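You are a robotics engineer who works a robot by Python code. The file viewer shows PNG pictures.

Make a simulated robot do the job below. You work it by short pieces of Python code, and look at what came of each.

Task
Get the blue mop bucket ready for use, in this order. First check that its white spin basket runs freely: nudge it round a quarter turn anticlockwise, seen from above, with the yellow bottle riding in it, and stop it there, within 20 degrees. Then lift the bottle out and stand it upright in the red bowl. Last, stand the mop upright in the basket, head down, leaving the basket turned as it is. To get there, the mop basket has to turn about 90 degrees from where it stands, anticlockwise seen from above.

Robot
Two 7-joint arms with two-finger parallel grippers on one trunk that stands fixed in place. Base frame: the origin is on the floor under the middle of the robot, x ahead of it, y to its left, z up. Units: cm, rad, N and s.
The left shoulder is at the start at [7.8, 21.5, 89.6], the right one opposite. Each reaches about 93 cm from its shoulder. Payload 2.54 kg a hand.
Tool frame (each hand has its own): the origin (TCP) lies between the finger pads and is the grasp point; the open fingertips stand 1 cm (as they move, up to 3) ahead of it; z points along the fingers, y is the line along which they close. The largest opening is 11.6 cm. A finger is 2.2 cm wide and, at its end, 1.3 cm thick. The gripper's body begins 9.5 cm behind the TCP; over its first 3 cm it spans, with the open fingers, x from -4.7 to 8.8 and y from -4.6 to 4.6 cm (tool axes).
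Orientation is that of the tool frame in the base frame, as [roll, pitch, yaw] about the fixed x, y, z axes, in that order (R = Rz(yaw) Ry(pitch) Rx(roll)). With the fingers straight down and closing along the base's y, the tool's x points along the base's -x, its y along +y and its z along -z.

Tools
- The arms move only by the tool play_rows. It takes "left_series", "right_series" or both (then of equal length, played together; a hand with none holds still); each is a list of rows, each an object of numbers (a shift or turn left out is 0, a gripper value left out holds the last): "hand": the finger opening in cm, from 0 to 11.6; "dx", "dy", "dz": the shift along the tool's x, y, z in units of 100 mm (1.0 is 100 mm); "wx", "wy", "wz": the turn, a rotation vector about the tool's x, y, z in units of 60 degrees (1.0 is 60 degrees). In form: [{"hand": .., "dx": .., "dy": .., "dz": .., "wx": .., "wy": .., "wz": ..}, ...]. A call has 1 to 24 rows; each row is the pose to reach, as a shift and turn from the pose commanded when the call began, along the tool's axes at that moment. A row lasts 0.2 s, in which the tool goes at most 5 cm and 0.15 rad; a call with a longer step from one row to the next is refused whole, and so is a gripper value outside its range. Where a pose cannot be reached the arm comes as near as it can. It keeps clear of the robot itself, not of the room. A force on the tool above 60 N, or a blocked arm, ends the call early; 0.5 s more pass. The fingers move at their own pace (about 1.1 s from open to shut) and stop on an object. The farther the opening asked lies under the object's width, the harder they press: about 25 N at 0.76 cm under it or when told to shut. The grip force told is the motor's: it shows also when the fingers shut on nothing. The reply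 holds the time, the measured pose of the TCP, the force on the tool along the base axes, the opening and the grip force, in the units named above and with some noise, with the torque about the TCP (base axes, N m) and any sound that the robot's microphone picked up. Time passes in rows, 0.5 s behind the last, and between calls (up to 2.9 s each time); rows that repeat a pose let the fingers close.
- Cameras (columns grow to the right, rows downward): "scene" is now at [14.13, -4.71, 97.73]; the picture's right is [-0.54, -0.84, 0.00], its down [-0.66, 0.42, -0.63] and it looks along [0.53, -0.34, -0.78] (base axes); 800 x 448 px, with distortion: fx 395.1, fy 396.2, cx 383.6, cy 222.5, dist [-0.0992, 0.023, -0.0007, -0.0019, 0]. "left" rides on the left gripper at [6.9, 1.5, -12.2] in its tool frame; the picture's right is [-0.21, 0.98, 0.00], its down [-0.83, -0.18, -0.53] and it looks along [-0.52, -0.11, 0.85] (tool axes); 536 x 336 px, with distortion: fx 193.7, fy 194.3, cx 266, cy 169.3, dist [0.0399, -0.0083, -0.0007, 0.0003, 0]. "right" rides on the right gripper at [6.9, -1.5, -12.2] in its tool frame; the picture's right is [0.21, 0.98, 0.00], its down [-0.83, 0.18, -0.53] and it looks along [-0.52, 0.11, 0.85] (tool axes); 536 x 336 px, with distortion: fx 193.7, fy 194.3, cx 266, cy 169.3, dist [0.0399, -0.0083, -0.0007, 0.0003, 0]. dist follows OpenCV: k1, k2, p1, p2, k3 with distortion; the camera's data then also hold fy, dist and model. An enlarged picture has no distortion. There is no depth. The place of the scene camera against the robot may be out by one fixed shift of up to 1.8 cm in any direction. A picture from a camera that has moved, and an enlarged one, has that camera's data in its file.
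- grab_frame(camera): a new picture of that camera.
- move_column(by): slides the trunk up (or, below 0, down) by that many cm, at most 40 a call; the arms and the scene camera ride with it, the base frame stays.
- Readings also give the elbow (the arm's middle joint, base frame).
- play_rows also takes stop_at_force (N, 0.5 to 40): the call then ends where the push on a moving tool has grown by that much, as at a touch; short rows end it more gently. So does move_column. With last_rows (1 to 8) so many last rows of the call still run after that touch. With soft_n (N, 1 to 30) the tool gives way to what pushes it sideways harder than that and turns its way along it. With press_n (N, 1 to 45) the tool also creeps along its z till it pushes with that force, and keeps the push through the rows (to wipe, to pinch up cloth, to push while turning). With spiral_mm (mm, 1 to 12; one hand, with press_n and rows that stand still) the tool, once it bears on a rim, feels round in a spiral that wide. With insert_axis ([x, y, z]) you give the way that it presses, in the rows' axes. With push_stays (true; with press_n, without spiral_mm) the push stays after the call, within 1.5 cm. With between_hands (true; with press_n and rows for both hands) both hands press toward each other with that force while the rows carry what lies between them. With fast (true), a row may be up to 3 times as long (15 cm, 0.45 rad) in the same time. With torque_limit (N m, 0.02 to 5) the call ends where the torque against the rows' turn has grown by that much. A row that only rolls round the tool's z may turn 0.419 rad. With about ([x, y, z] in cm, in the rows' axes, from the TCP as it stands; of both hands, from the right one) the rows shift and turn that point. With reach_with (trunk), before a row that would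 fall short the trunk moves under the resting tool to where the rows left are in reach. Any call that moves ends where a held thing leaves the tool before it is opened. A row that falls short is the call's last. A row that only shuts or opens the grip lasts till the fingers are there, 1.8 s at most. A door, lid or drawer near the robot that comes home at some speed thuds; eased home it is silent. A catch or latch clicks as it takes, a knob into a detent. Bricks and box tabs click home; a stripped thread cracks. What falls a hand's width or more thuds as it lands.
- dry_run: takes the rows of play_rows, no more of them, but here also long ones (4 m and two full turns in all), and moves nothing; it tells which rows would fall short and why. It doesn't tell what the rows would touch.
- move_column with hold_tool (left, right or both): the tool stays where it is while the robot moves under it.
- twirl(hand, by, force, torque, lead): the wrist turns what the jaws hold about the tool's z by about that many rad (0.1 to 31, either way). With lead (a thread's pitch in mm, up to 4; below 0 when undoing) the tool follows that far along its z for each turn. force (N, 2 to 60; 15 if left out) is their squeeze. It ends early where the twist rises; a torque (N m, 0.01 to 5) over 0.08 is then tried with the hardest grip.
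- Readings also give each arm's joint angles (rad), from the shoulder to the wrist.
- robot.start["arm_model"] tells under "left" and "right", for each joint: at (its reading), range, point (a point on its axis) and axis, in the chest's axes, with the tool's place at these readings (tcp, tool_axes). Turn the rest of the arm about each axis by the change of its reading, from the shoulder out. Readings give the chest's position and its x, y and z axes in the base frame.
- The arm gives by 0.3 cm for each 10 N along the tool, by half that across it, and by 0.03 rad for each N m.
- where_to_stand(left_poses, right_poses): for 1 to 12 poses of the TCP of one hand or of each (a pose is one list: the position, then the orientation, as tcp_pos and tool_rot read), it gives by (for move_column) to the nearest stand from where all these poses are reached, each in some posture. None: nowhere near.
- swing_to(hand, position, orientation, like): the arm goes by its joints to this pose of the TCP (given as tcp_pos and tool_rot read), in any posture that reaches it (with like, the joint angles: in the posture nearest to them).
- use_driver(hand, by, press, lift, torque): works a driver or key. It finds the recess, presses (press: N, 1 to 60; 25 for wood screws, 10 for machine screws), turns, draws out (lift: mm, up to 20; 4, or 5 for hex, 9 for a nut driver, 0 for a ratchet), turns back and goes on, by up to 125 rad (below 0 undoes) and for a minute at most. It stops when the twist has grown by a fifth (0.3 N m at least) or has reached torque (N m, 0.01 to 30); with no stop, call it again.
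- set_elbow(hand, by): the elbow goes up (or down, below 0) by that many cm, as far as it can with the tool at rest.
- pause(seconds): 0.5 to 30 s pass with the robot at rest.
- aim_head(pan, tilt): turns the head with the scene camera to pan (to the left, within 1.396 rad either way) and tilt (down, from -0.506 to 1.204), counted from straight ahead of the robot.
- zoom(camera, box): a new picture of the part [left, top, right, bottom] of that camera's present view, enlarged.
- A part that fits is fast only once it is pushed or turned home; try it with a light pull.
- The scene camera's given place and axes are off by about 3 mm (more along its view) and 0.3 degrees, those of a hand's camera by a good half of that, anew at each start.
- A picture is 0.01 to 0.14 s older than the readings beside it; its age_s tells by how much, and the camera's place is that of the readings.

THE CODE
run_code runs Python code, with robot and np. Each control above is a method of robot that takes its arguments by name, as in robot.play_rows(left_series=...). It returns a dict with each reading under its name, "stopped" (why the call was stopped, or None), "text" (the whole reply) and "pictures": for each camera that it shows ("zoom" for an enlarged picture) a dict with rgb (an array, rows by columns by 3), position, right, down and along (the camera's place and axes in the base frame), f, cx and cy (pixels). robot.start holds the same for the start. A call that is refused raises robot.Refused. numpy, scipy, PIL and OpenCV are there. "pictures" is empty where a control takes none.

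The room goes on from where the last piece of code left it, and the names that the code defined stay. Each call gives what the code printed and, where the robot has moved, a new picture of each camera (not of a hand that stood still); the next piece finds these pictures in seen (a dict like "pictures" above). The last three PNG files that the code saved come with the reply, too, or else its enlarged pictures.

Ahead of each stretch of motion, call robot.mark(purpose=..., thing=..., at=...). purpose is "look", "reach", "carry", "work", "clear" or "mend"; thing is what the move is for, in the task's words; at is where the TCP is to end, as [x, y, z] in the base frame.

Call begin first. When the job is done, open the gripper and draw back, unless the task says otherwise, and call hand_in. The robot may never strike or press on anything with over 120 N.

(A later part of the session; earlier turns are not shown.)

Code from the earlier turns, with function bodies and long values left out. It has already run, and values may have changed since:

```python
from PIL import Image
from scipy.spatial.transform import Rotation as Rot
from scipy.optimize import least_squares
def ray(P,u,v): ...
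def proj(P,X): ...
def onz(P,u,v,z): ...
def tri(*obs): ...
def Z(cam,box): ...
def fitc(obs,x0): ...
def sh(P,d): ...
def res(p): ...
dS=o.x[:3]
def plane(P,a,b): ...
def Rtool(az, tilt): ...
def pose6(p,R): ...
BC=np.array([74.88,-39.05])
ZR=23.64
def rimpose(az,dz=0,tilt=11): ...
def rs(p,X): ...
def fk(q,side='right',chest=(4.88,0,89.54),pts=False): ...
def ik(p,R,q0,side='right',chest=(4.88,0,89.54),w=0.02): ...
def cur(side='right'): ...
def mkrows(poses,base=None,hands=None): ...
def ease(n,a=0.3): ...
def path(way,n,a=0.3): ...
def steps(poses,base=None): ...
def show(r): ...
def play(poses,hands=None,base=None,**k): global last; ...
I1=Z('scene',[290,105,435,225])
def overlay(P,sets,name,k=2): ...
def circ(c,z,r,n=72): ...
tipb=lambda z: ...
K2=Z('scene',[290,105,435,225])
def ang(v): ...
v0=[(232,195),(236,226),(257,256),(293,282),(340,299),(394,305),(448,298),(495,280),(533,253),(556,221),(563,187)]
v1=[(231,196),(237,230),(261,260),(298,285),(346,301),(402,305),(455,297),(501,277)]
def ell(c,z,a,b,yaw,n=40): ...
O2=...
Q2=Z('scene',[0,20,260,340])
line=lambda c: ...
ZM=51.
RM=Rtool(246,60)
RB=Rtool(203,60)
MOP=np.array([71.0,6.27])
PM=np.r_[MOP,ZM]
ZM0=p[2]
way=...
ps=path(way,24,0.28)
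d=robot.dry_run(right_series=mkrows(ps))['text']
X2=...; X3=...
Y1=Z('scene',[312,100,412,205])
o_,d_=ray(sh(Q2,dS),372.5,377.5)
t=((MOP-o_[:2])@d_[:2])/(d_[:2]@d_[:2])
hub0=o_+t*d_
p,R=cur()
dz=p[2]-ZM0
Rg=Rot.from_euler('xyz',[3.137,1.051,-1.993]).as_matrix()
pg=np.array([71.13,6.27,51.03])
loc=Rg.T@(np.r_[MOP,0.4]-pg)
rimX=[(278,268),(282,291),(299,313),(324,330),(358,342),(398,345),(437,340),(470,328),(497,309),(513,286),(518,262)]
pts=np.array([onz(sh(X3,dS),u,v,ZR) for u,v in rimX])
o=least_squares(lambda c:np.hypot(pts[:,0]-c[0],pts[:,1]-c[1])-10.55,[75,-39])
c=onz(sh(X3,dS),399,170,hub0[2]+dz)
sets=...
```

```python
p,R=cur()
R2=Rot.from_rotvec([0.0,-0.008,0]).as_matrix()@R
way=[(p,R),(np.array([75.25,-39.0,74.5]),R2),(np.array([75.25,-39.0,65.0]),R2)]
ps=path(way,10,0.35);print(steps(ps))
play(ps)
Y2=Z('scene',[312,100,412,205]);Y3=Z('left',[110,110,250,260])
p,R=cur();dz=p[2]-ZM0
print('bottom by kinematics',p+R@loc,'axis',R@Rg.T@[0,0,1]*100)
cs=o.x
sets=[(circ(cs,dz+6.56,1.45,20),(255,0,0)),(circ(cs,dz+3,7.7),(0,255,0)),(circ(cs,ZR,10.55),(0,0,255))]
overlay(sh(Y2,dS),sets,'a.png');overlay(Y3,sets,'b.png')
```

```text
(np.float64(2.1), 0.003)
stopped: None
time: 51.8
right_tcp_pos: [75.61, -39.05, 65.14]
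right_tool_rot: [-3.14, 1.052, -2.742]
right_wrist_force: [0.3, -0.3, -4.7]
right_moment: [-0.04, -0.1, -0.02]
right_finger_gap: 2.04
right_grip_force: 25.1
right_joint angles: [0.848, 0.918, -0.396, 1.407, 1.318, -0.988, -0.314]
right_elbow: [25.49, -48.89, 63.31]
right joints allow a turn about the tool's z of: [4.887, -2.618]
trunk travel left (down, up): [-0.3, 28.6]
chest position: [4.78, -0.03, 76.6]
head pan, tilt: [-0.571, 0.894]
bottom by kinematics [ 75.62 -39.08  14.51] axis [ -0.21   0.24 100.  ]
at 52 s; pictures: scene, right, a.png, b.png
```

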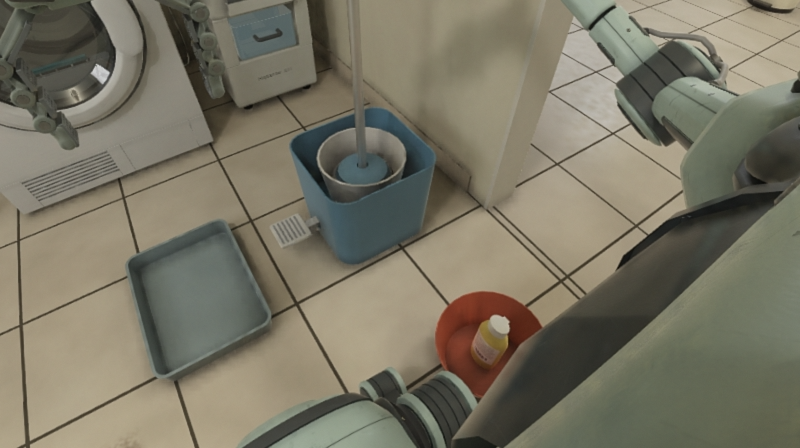

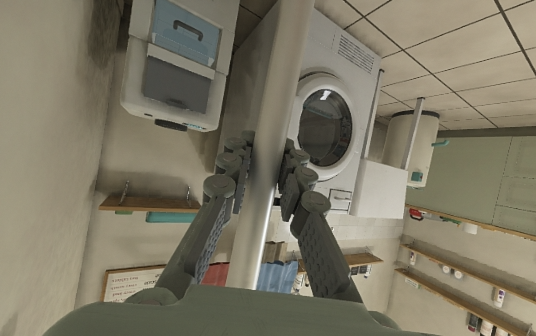

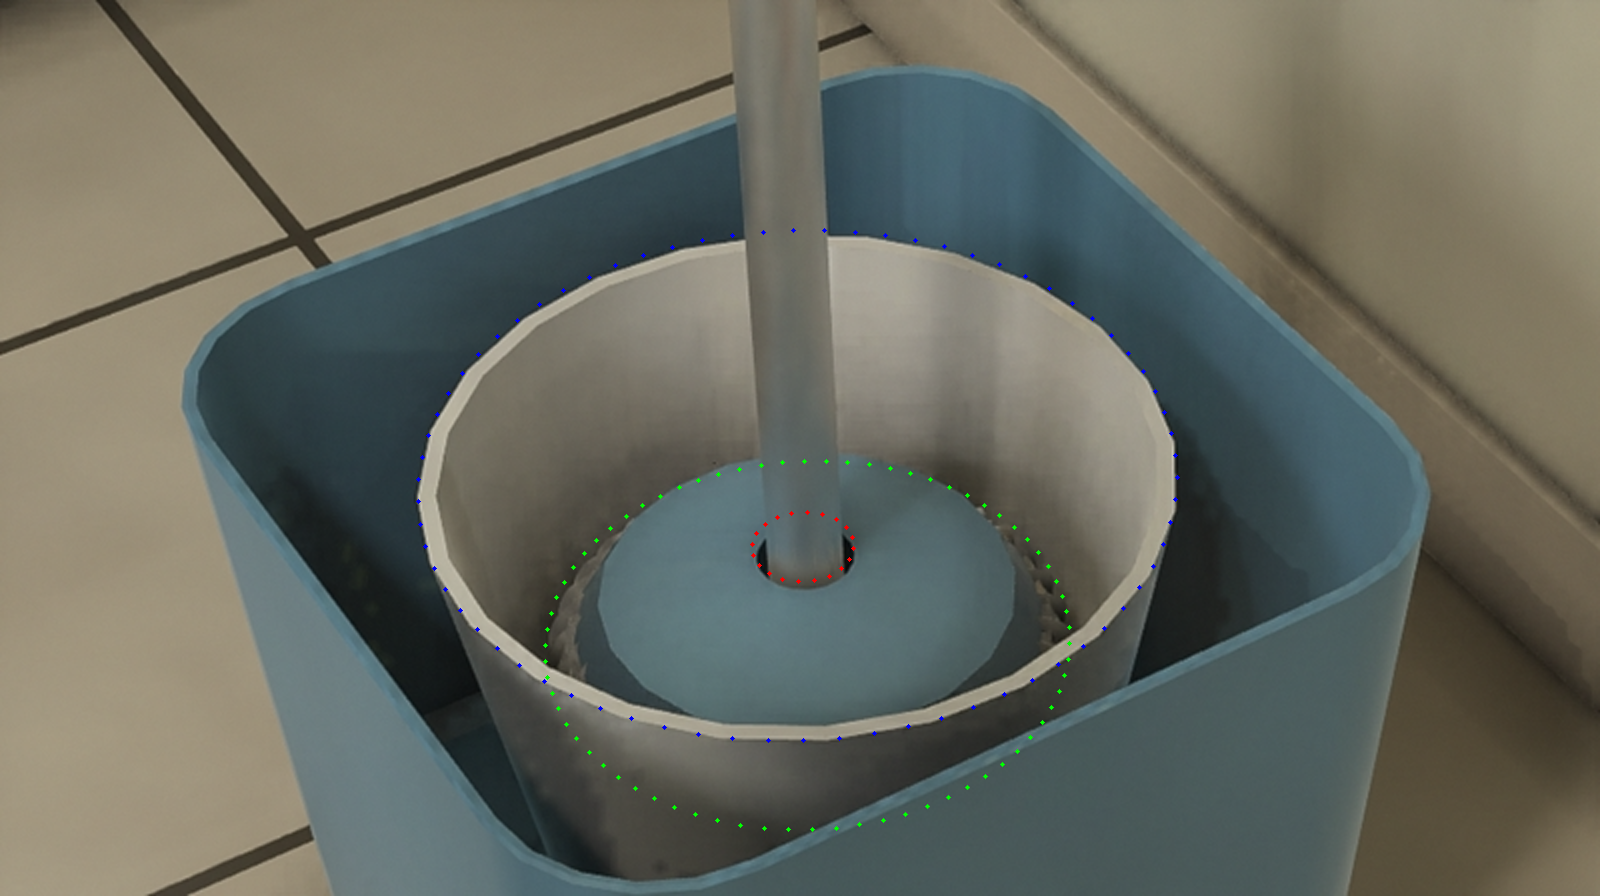

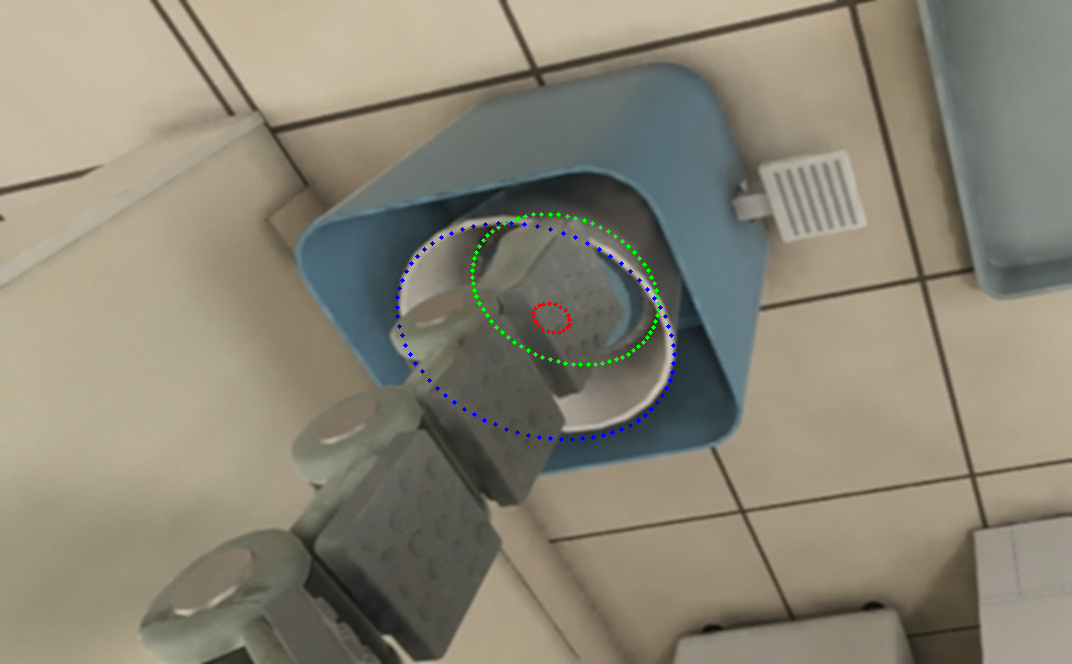

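```python
p,R=cur()
zs=[64.7,64.2,63.7,63.25,62.9,62.6]+list(np.arange(62.4,59,-0.13));zs=zs[:24]
play([(np.r_[p[:2],z],R) for z in zs],stop_at_force=4.5)
Y4=Z('scene',[312,100,412,205])
```

```text
stopped: stopped in row 14 (right hand): the force on the tool changed by as much as was asked; the commanded pose now lies on the row's line, as far along as the tool got
time: 55.0
right_tcp_pos: [75.47, -39.0, 61.91]
right_tool_rot: [-3.126, 1.056, -2.728]
right_wrist_force: [-0.9, -0.1, -2.6]
right_moment: [0.05, -0.03, 0.03]
right_finger_gap: 2.04
right_grip_force: 24.3
right_joint angles: [0.778, 0.915, -0.387, 1.412, 1.318, -0.927, -0.344]
right_elbow: [24.44, -48.76, 62.09]
right joints allow a turn about the tool's z of: [5.061, -2.618]
trunk travel left (down, up): [-0.3, 28.6]
chest position: [4.76, -0.03, 76.6]
head pan, tilt: [-0.571, 0.894]
stopped in row 14 (right hand): the force on the tool changed by as much as was asked; the commanded pose now lies on the row's line, as far along as the tool got
at 55 s; pictures: scene, right, 132_zoom.png
```

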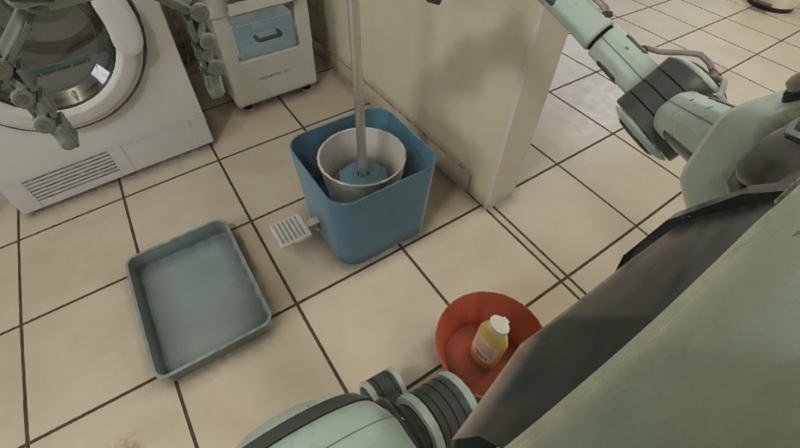

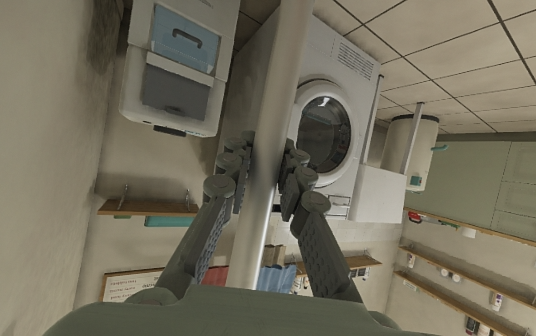

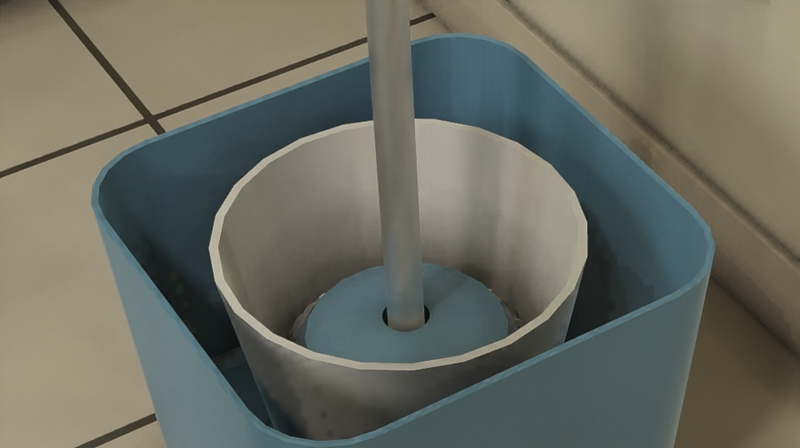

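```python
p,R=cur();p1=p+[0,0,-0.08]
h=R[:,2].copy();h[2]=0;h/=np.linalg.norm(h);pe=p1-15*h+[0,0,2]
ps=[(p1,R)]*3+path([(p1,R),(pe,R)],9,0.35);print(steps(ps))
d=robot.dry_run(right_series=mkrows(ps))['text'];print(d)
if d.startswith('every row'):
    robot.mark(purpose='clear',thing='mop',at=[float(v) for v in pe])
    play(ps,hands=[None,2.8,8.5]+[8.5]*9)
    Z1=Z('scene',[290,105,435,225]);Z2=Z('scene',[400,260,580,420]);Z3=Z('left',[20,60,300,336])
```

```text
(np.float64(2.59), 0.0)
every row is in reach
stopped: None
time: 60.0
right_tcp_pos: [61.67, -44.89, 63.76]
right_tool_rot: [-3.126, 1.057, -2.728]
right_wrist_force: [0.6, 1.2, -0.6]
right_moment: [-0.03, 0.0, -0.01]
right_finger_gap: 8.54
right_grip_force: 0.1
right_joint angles: [-0.03, 1.323, 0.211, 1.768, 1.674, -0.773, -0.365]
right_elbow: [9.49, -55.57, 68.18]
right joints allow a turn about the tool's z of: [3.316, -2.618]
trunk travel left (down, up): [-0.3, 28.6]
chest position: [4.75, -0.02, 76.59]
head pan, tilt: [-0.571, 0.894]
at 60 s; pictures: scene, right, 136_zoom.png, 137_zoom.png, 138_zoom.png
```

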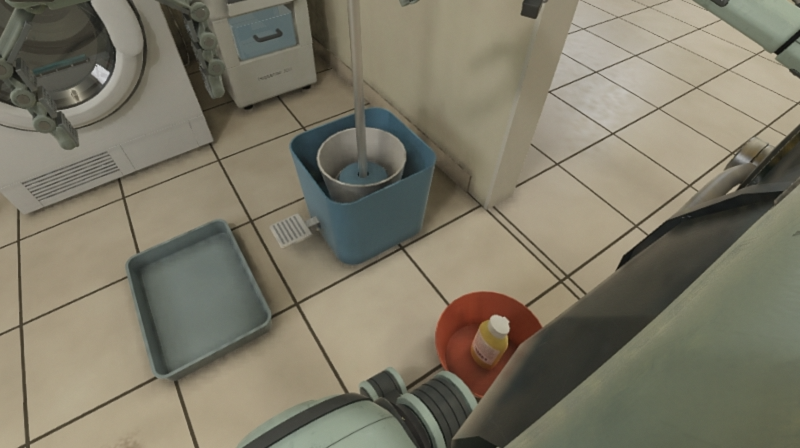

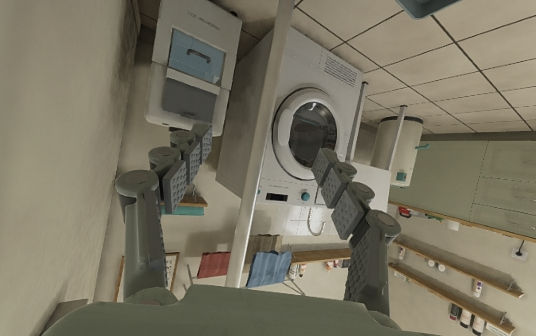

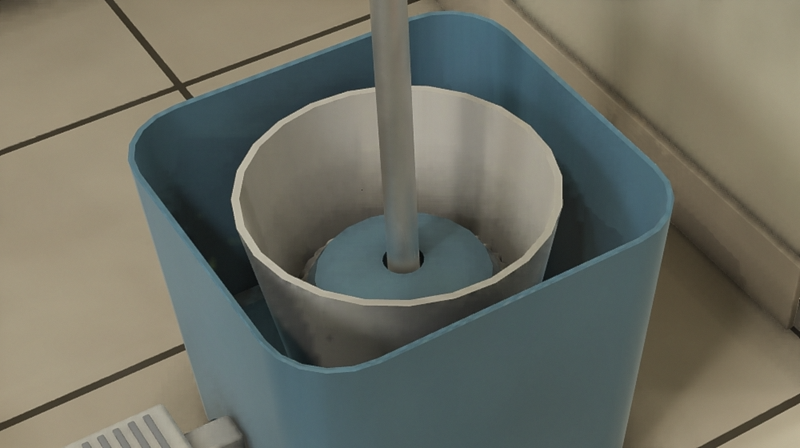

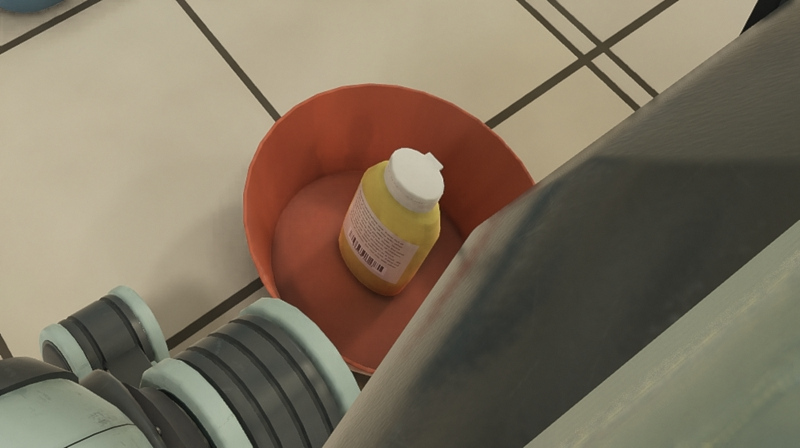

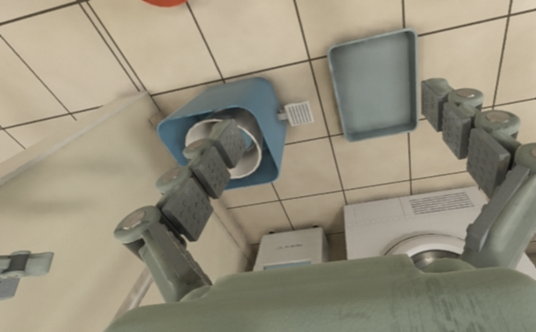

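```python
Z4=Z('scene',[290,105,435,225]);Z5=Z('right',[150,0,390,300])
v2=[(231,200),(238,231),(263,262),(301,287),(350,302),(406,306),(459,297),(504,276)]
f=lambda P,vs:np.array([ang(onz(sh(P,dS),u,v,ZR)[:2]-BC)%360 for u,v in vs])
print('turn',90+np.mean(f(K2,v1)-f(I1,v0[:8])),90+np.mean(f(Z1,v2)-f(I1,v0[:8])))
Image.fromarray(np.vstack([np.hstack([I1['rgb'][60:400,200:600],K2['rgb'][60:400,200:600]]),np.hstack([O2['rgb'][60:400,200:600],Z4['rgb'][60:400,200:600]])]).astype(np.uint8)).save('a.png')
ln=[[74.9,-39.1,z] for z in range(18,120,3)]
overlay(Z5,[(ln,(255,0,0))],'b.png');overlay(sh(seen['scene'],dS),[(ln,(255,0,0))],'c.png',1.5)
```

```text
turn 91.99291515201787 93.13347662971648
at 60 s; pictures: a.png, b.png, c.png
```

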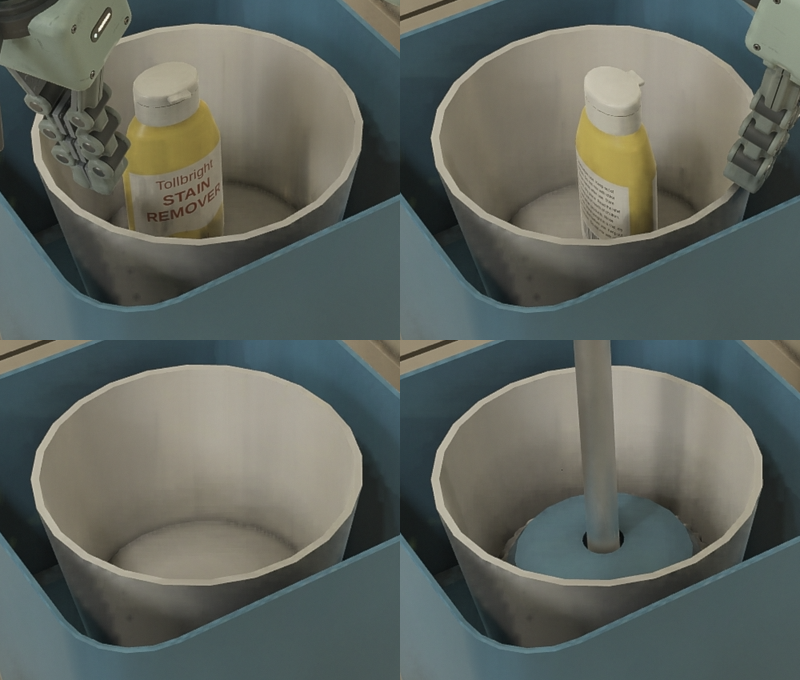

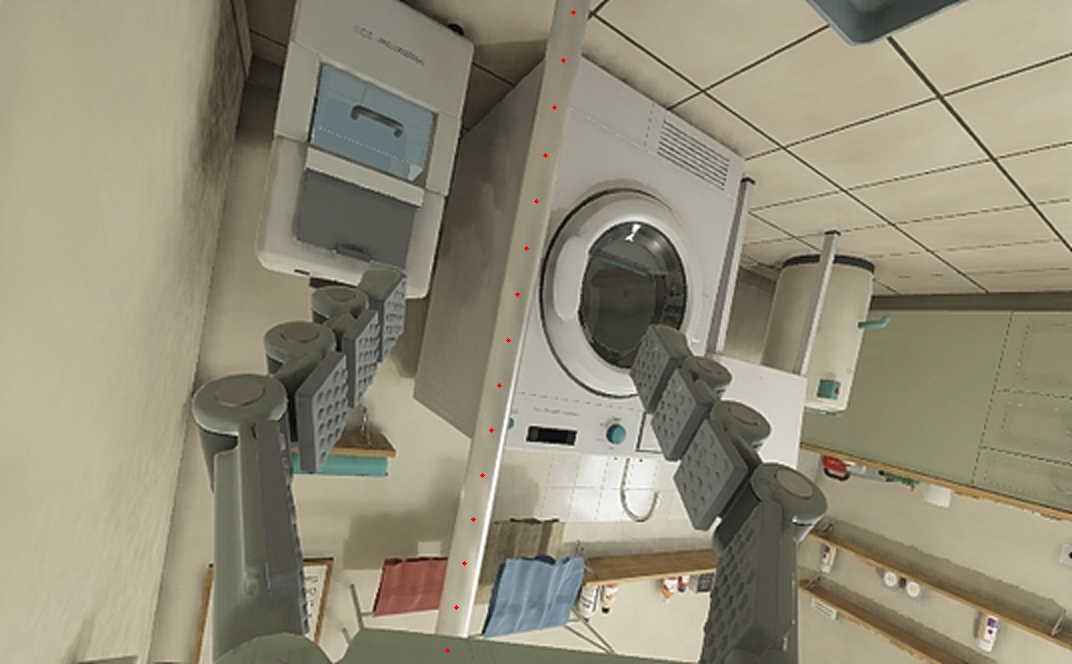

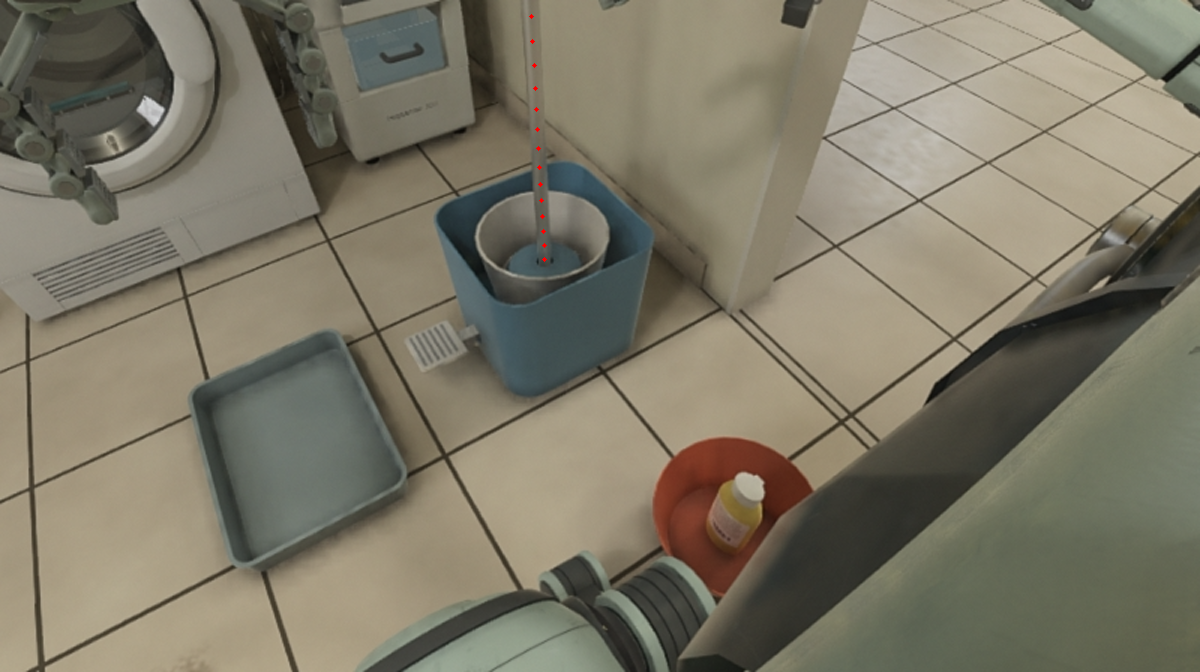

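Request:
hand_in()

```text
Handed in.
```

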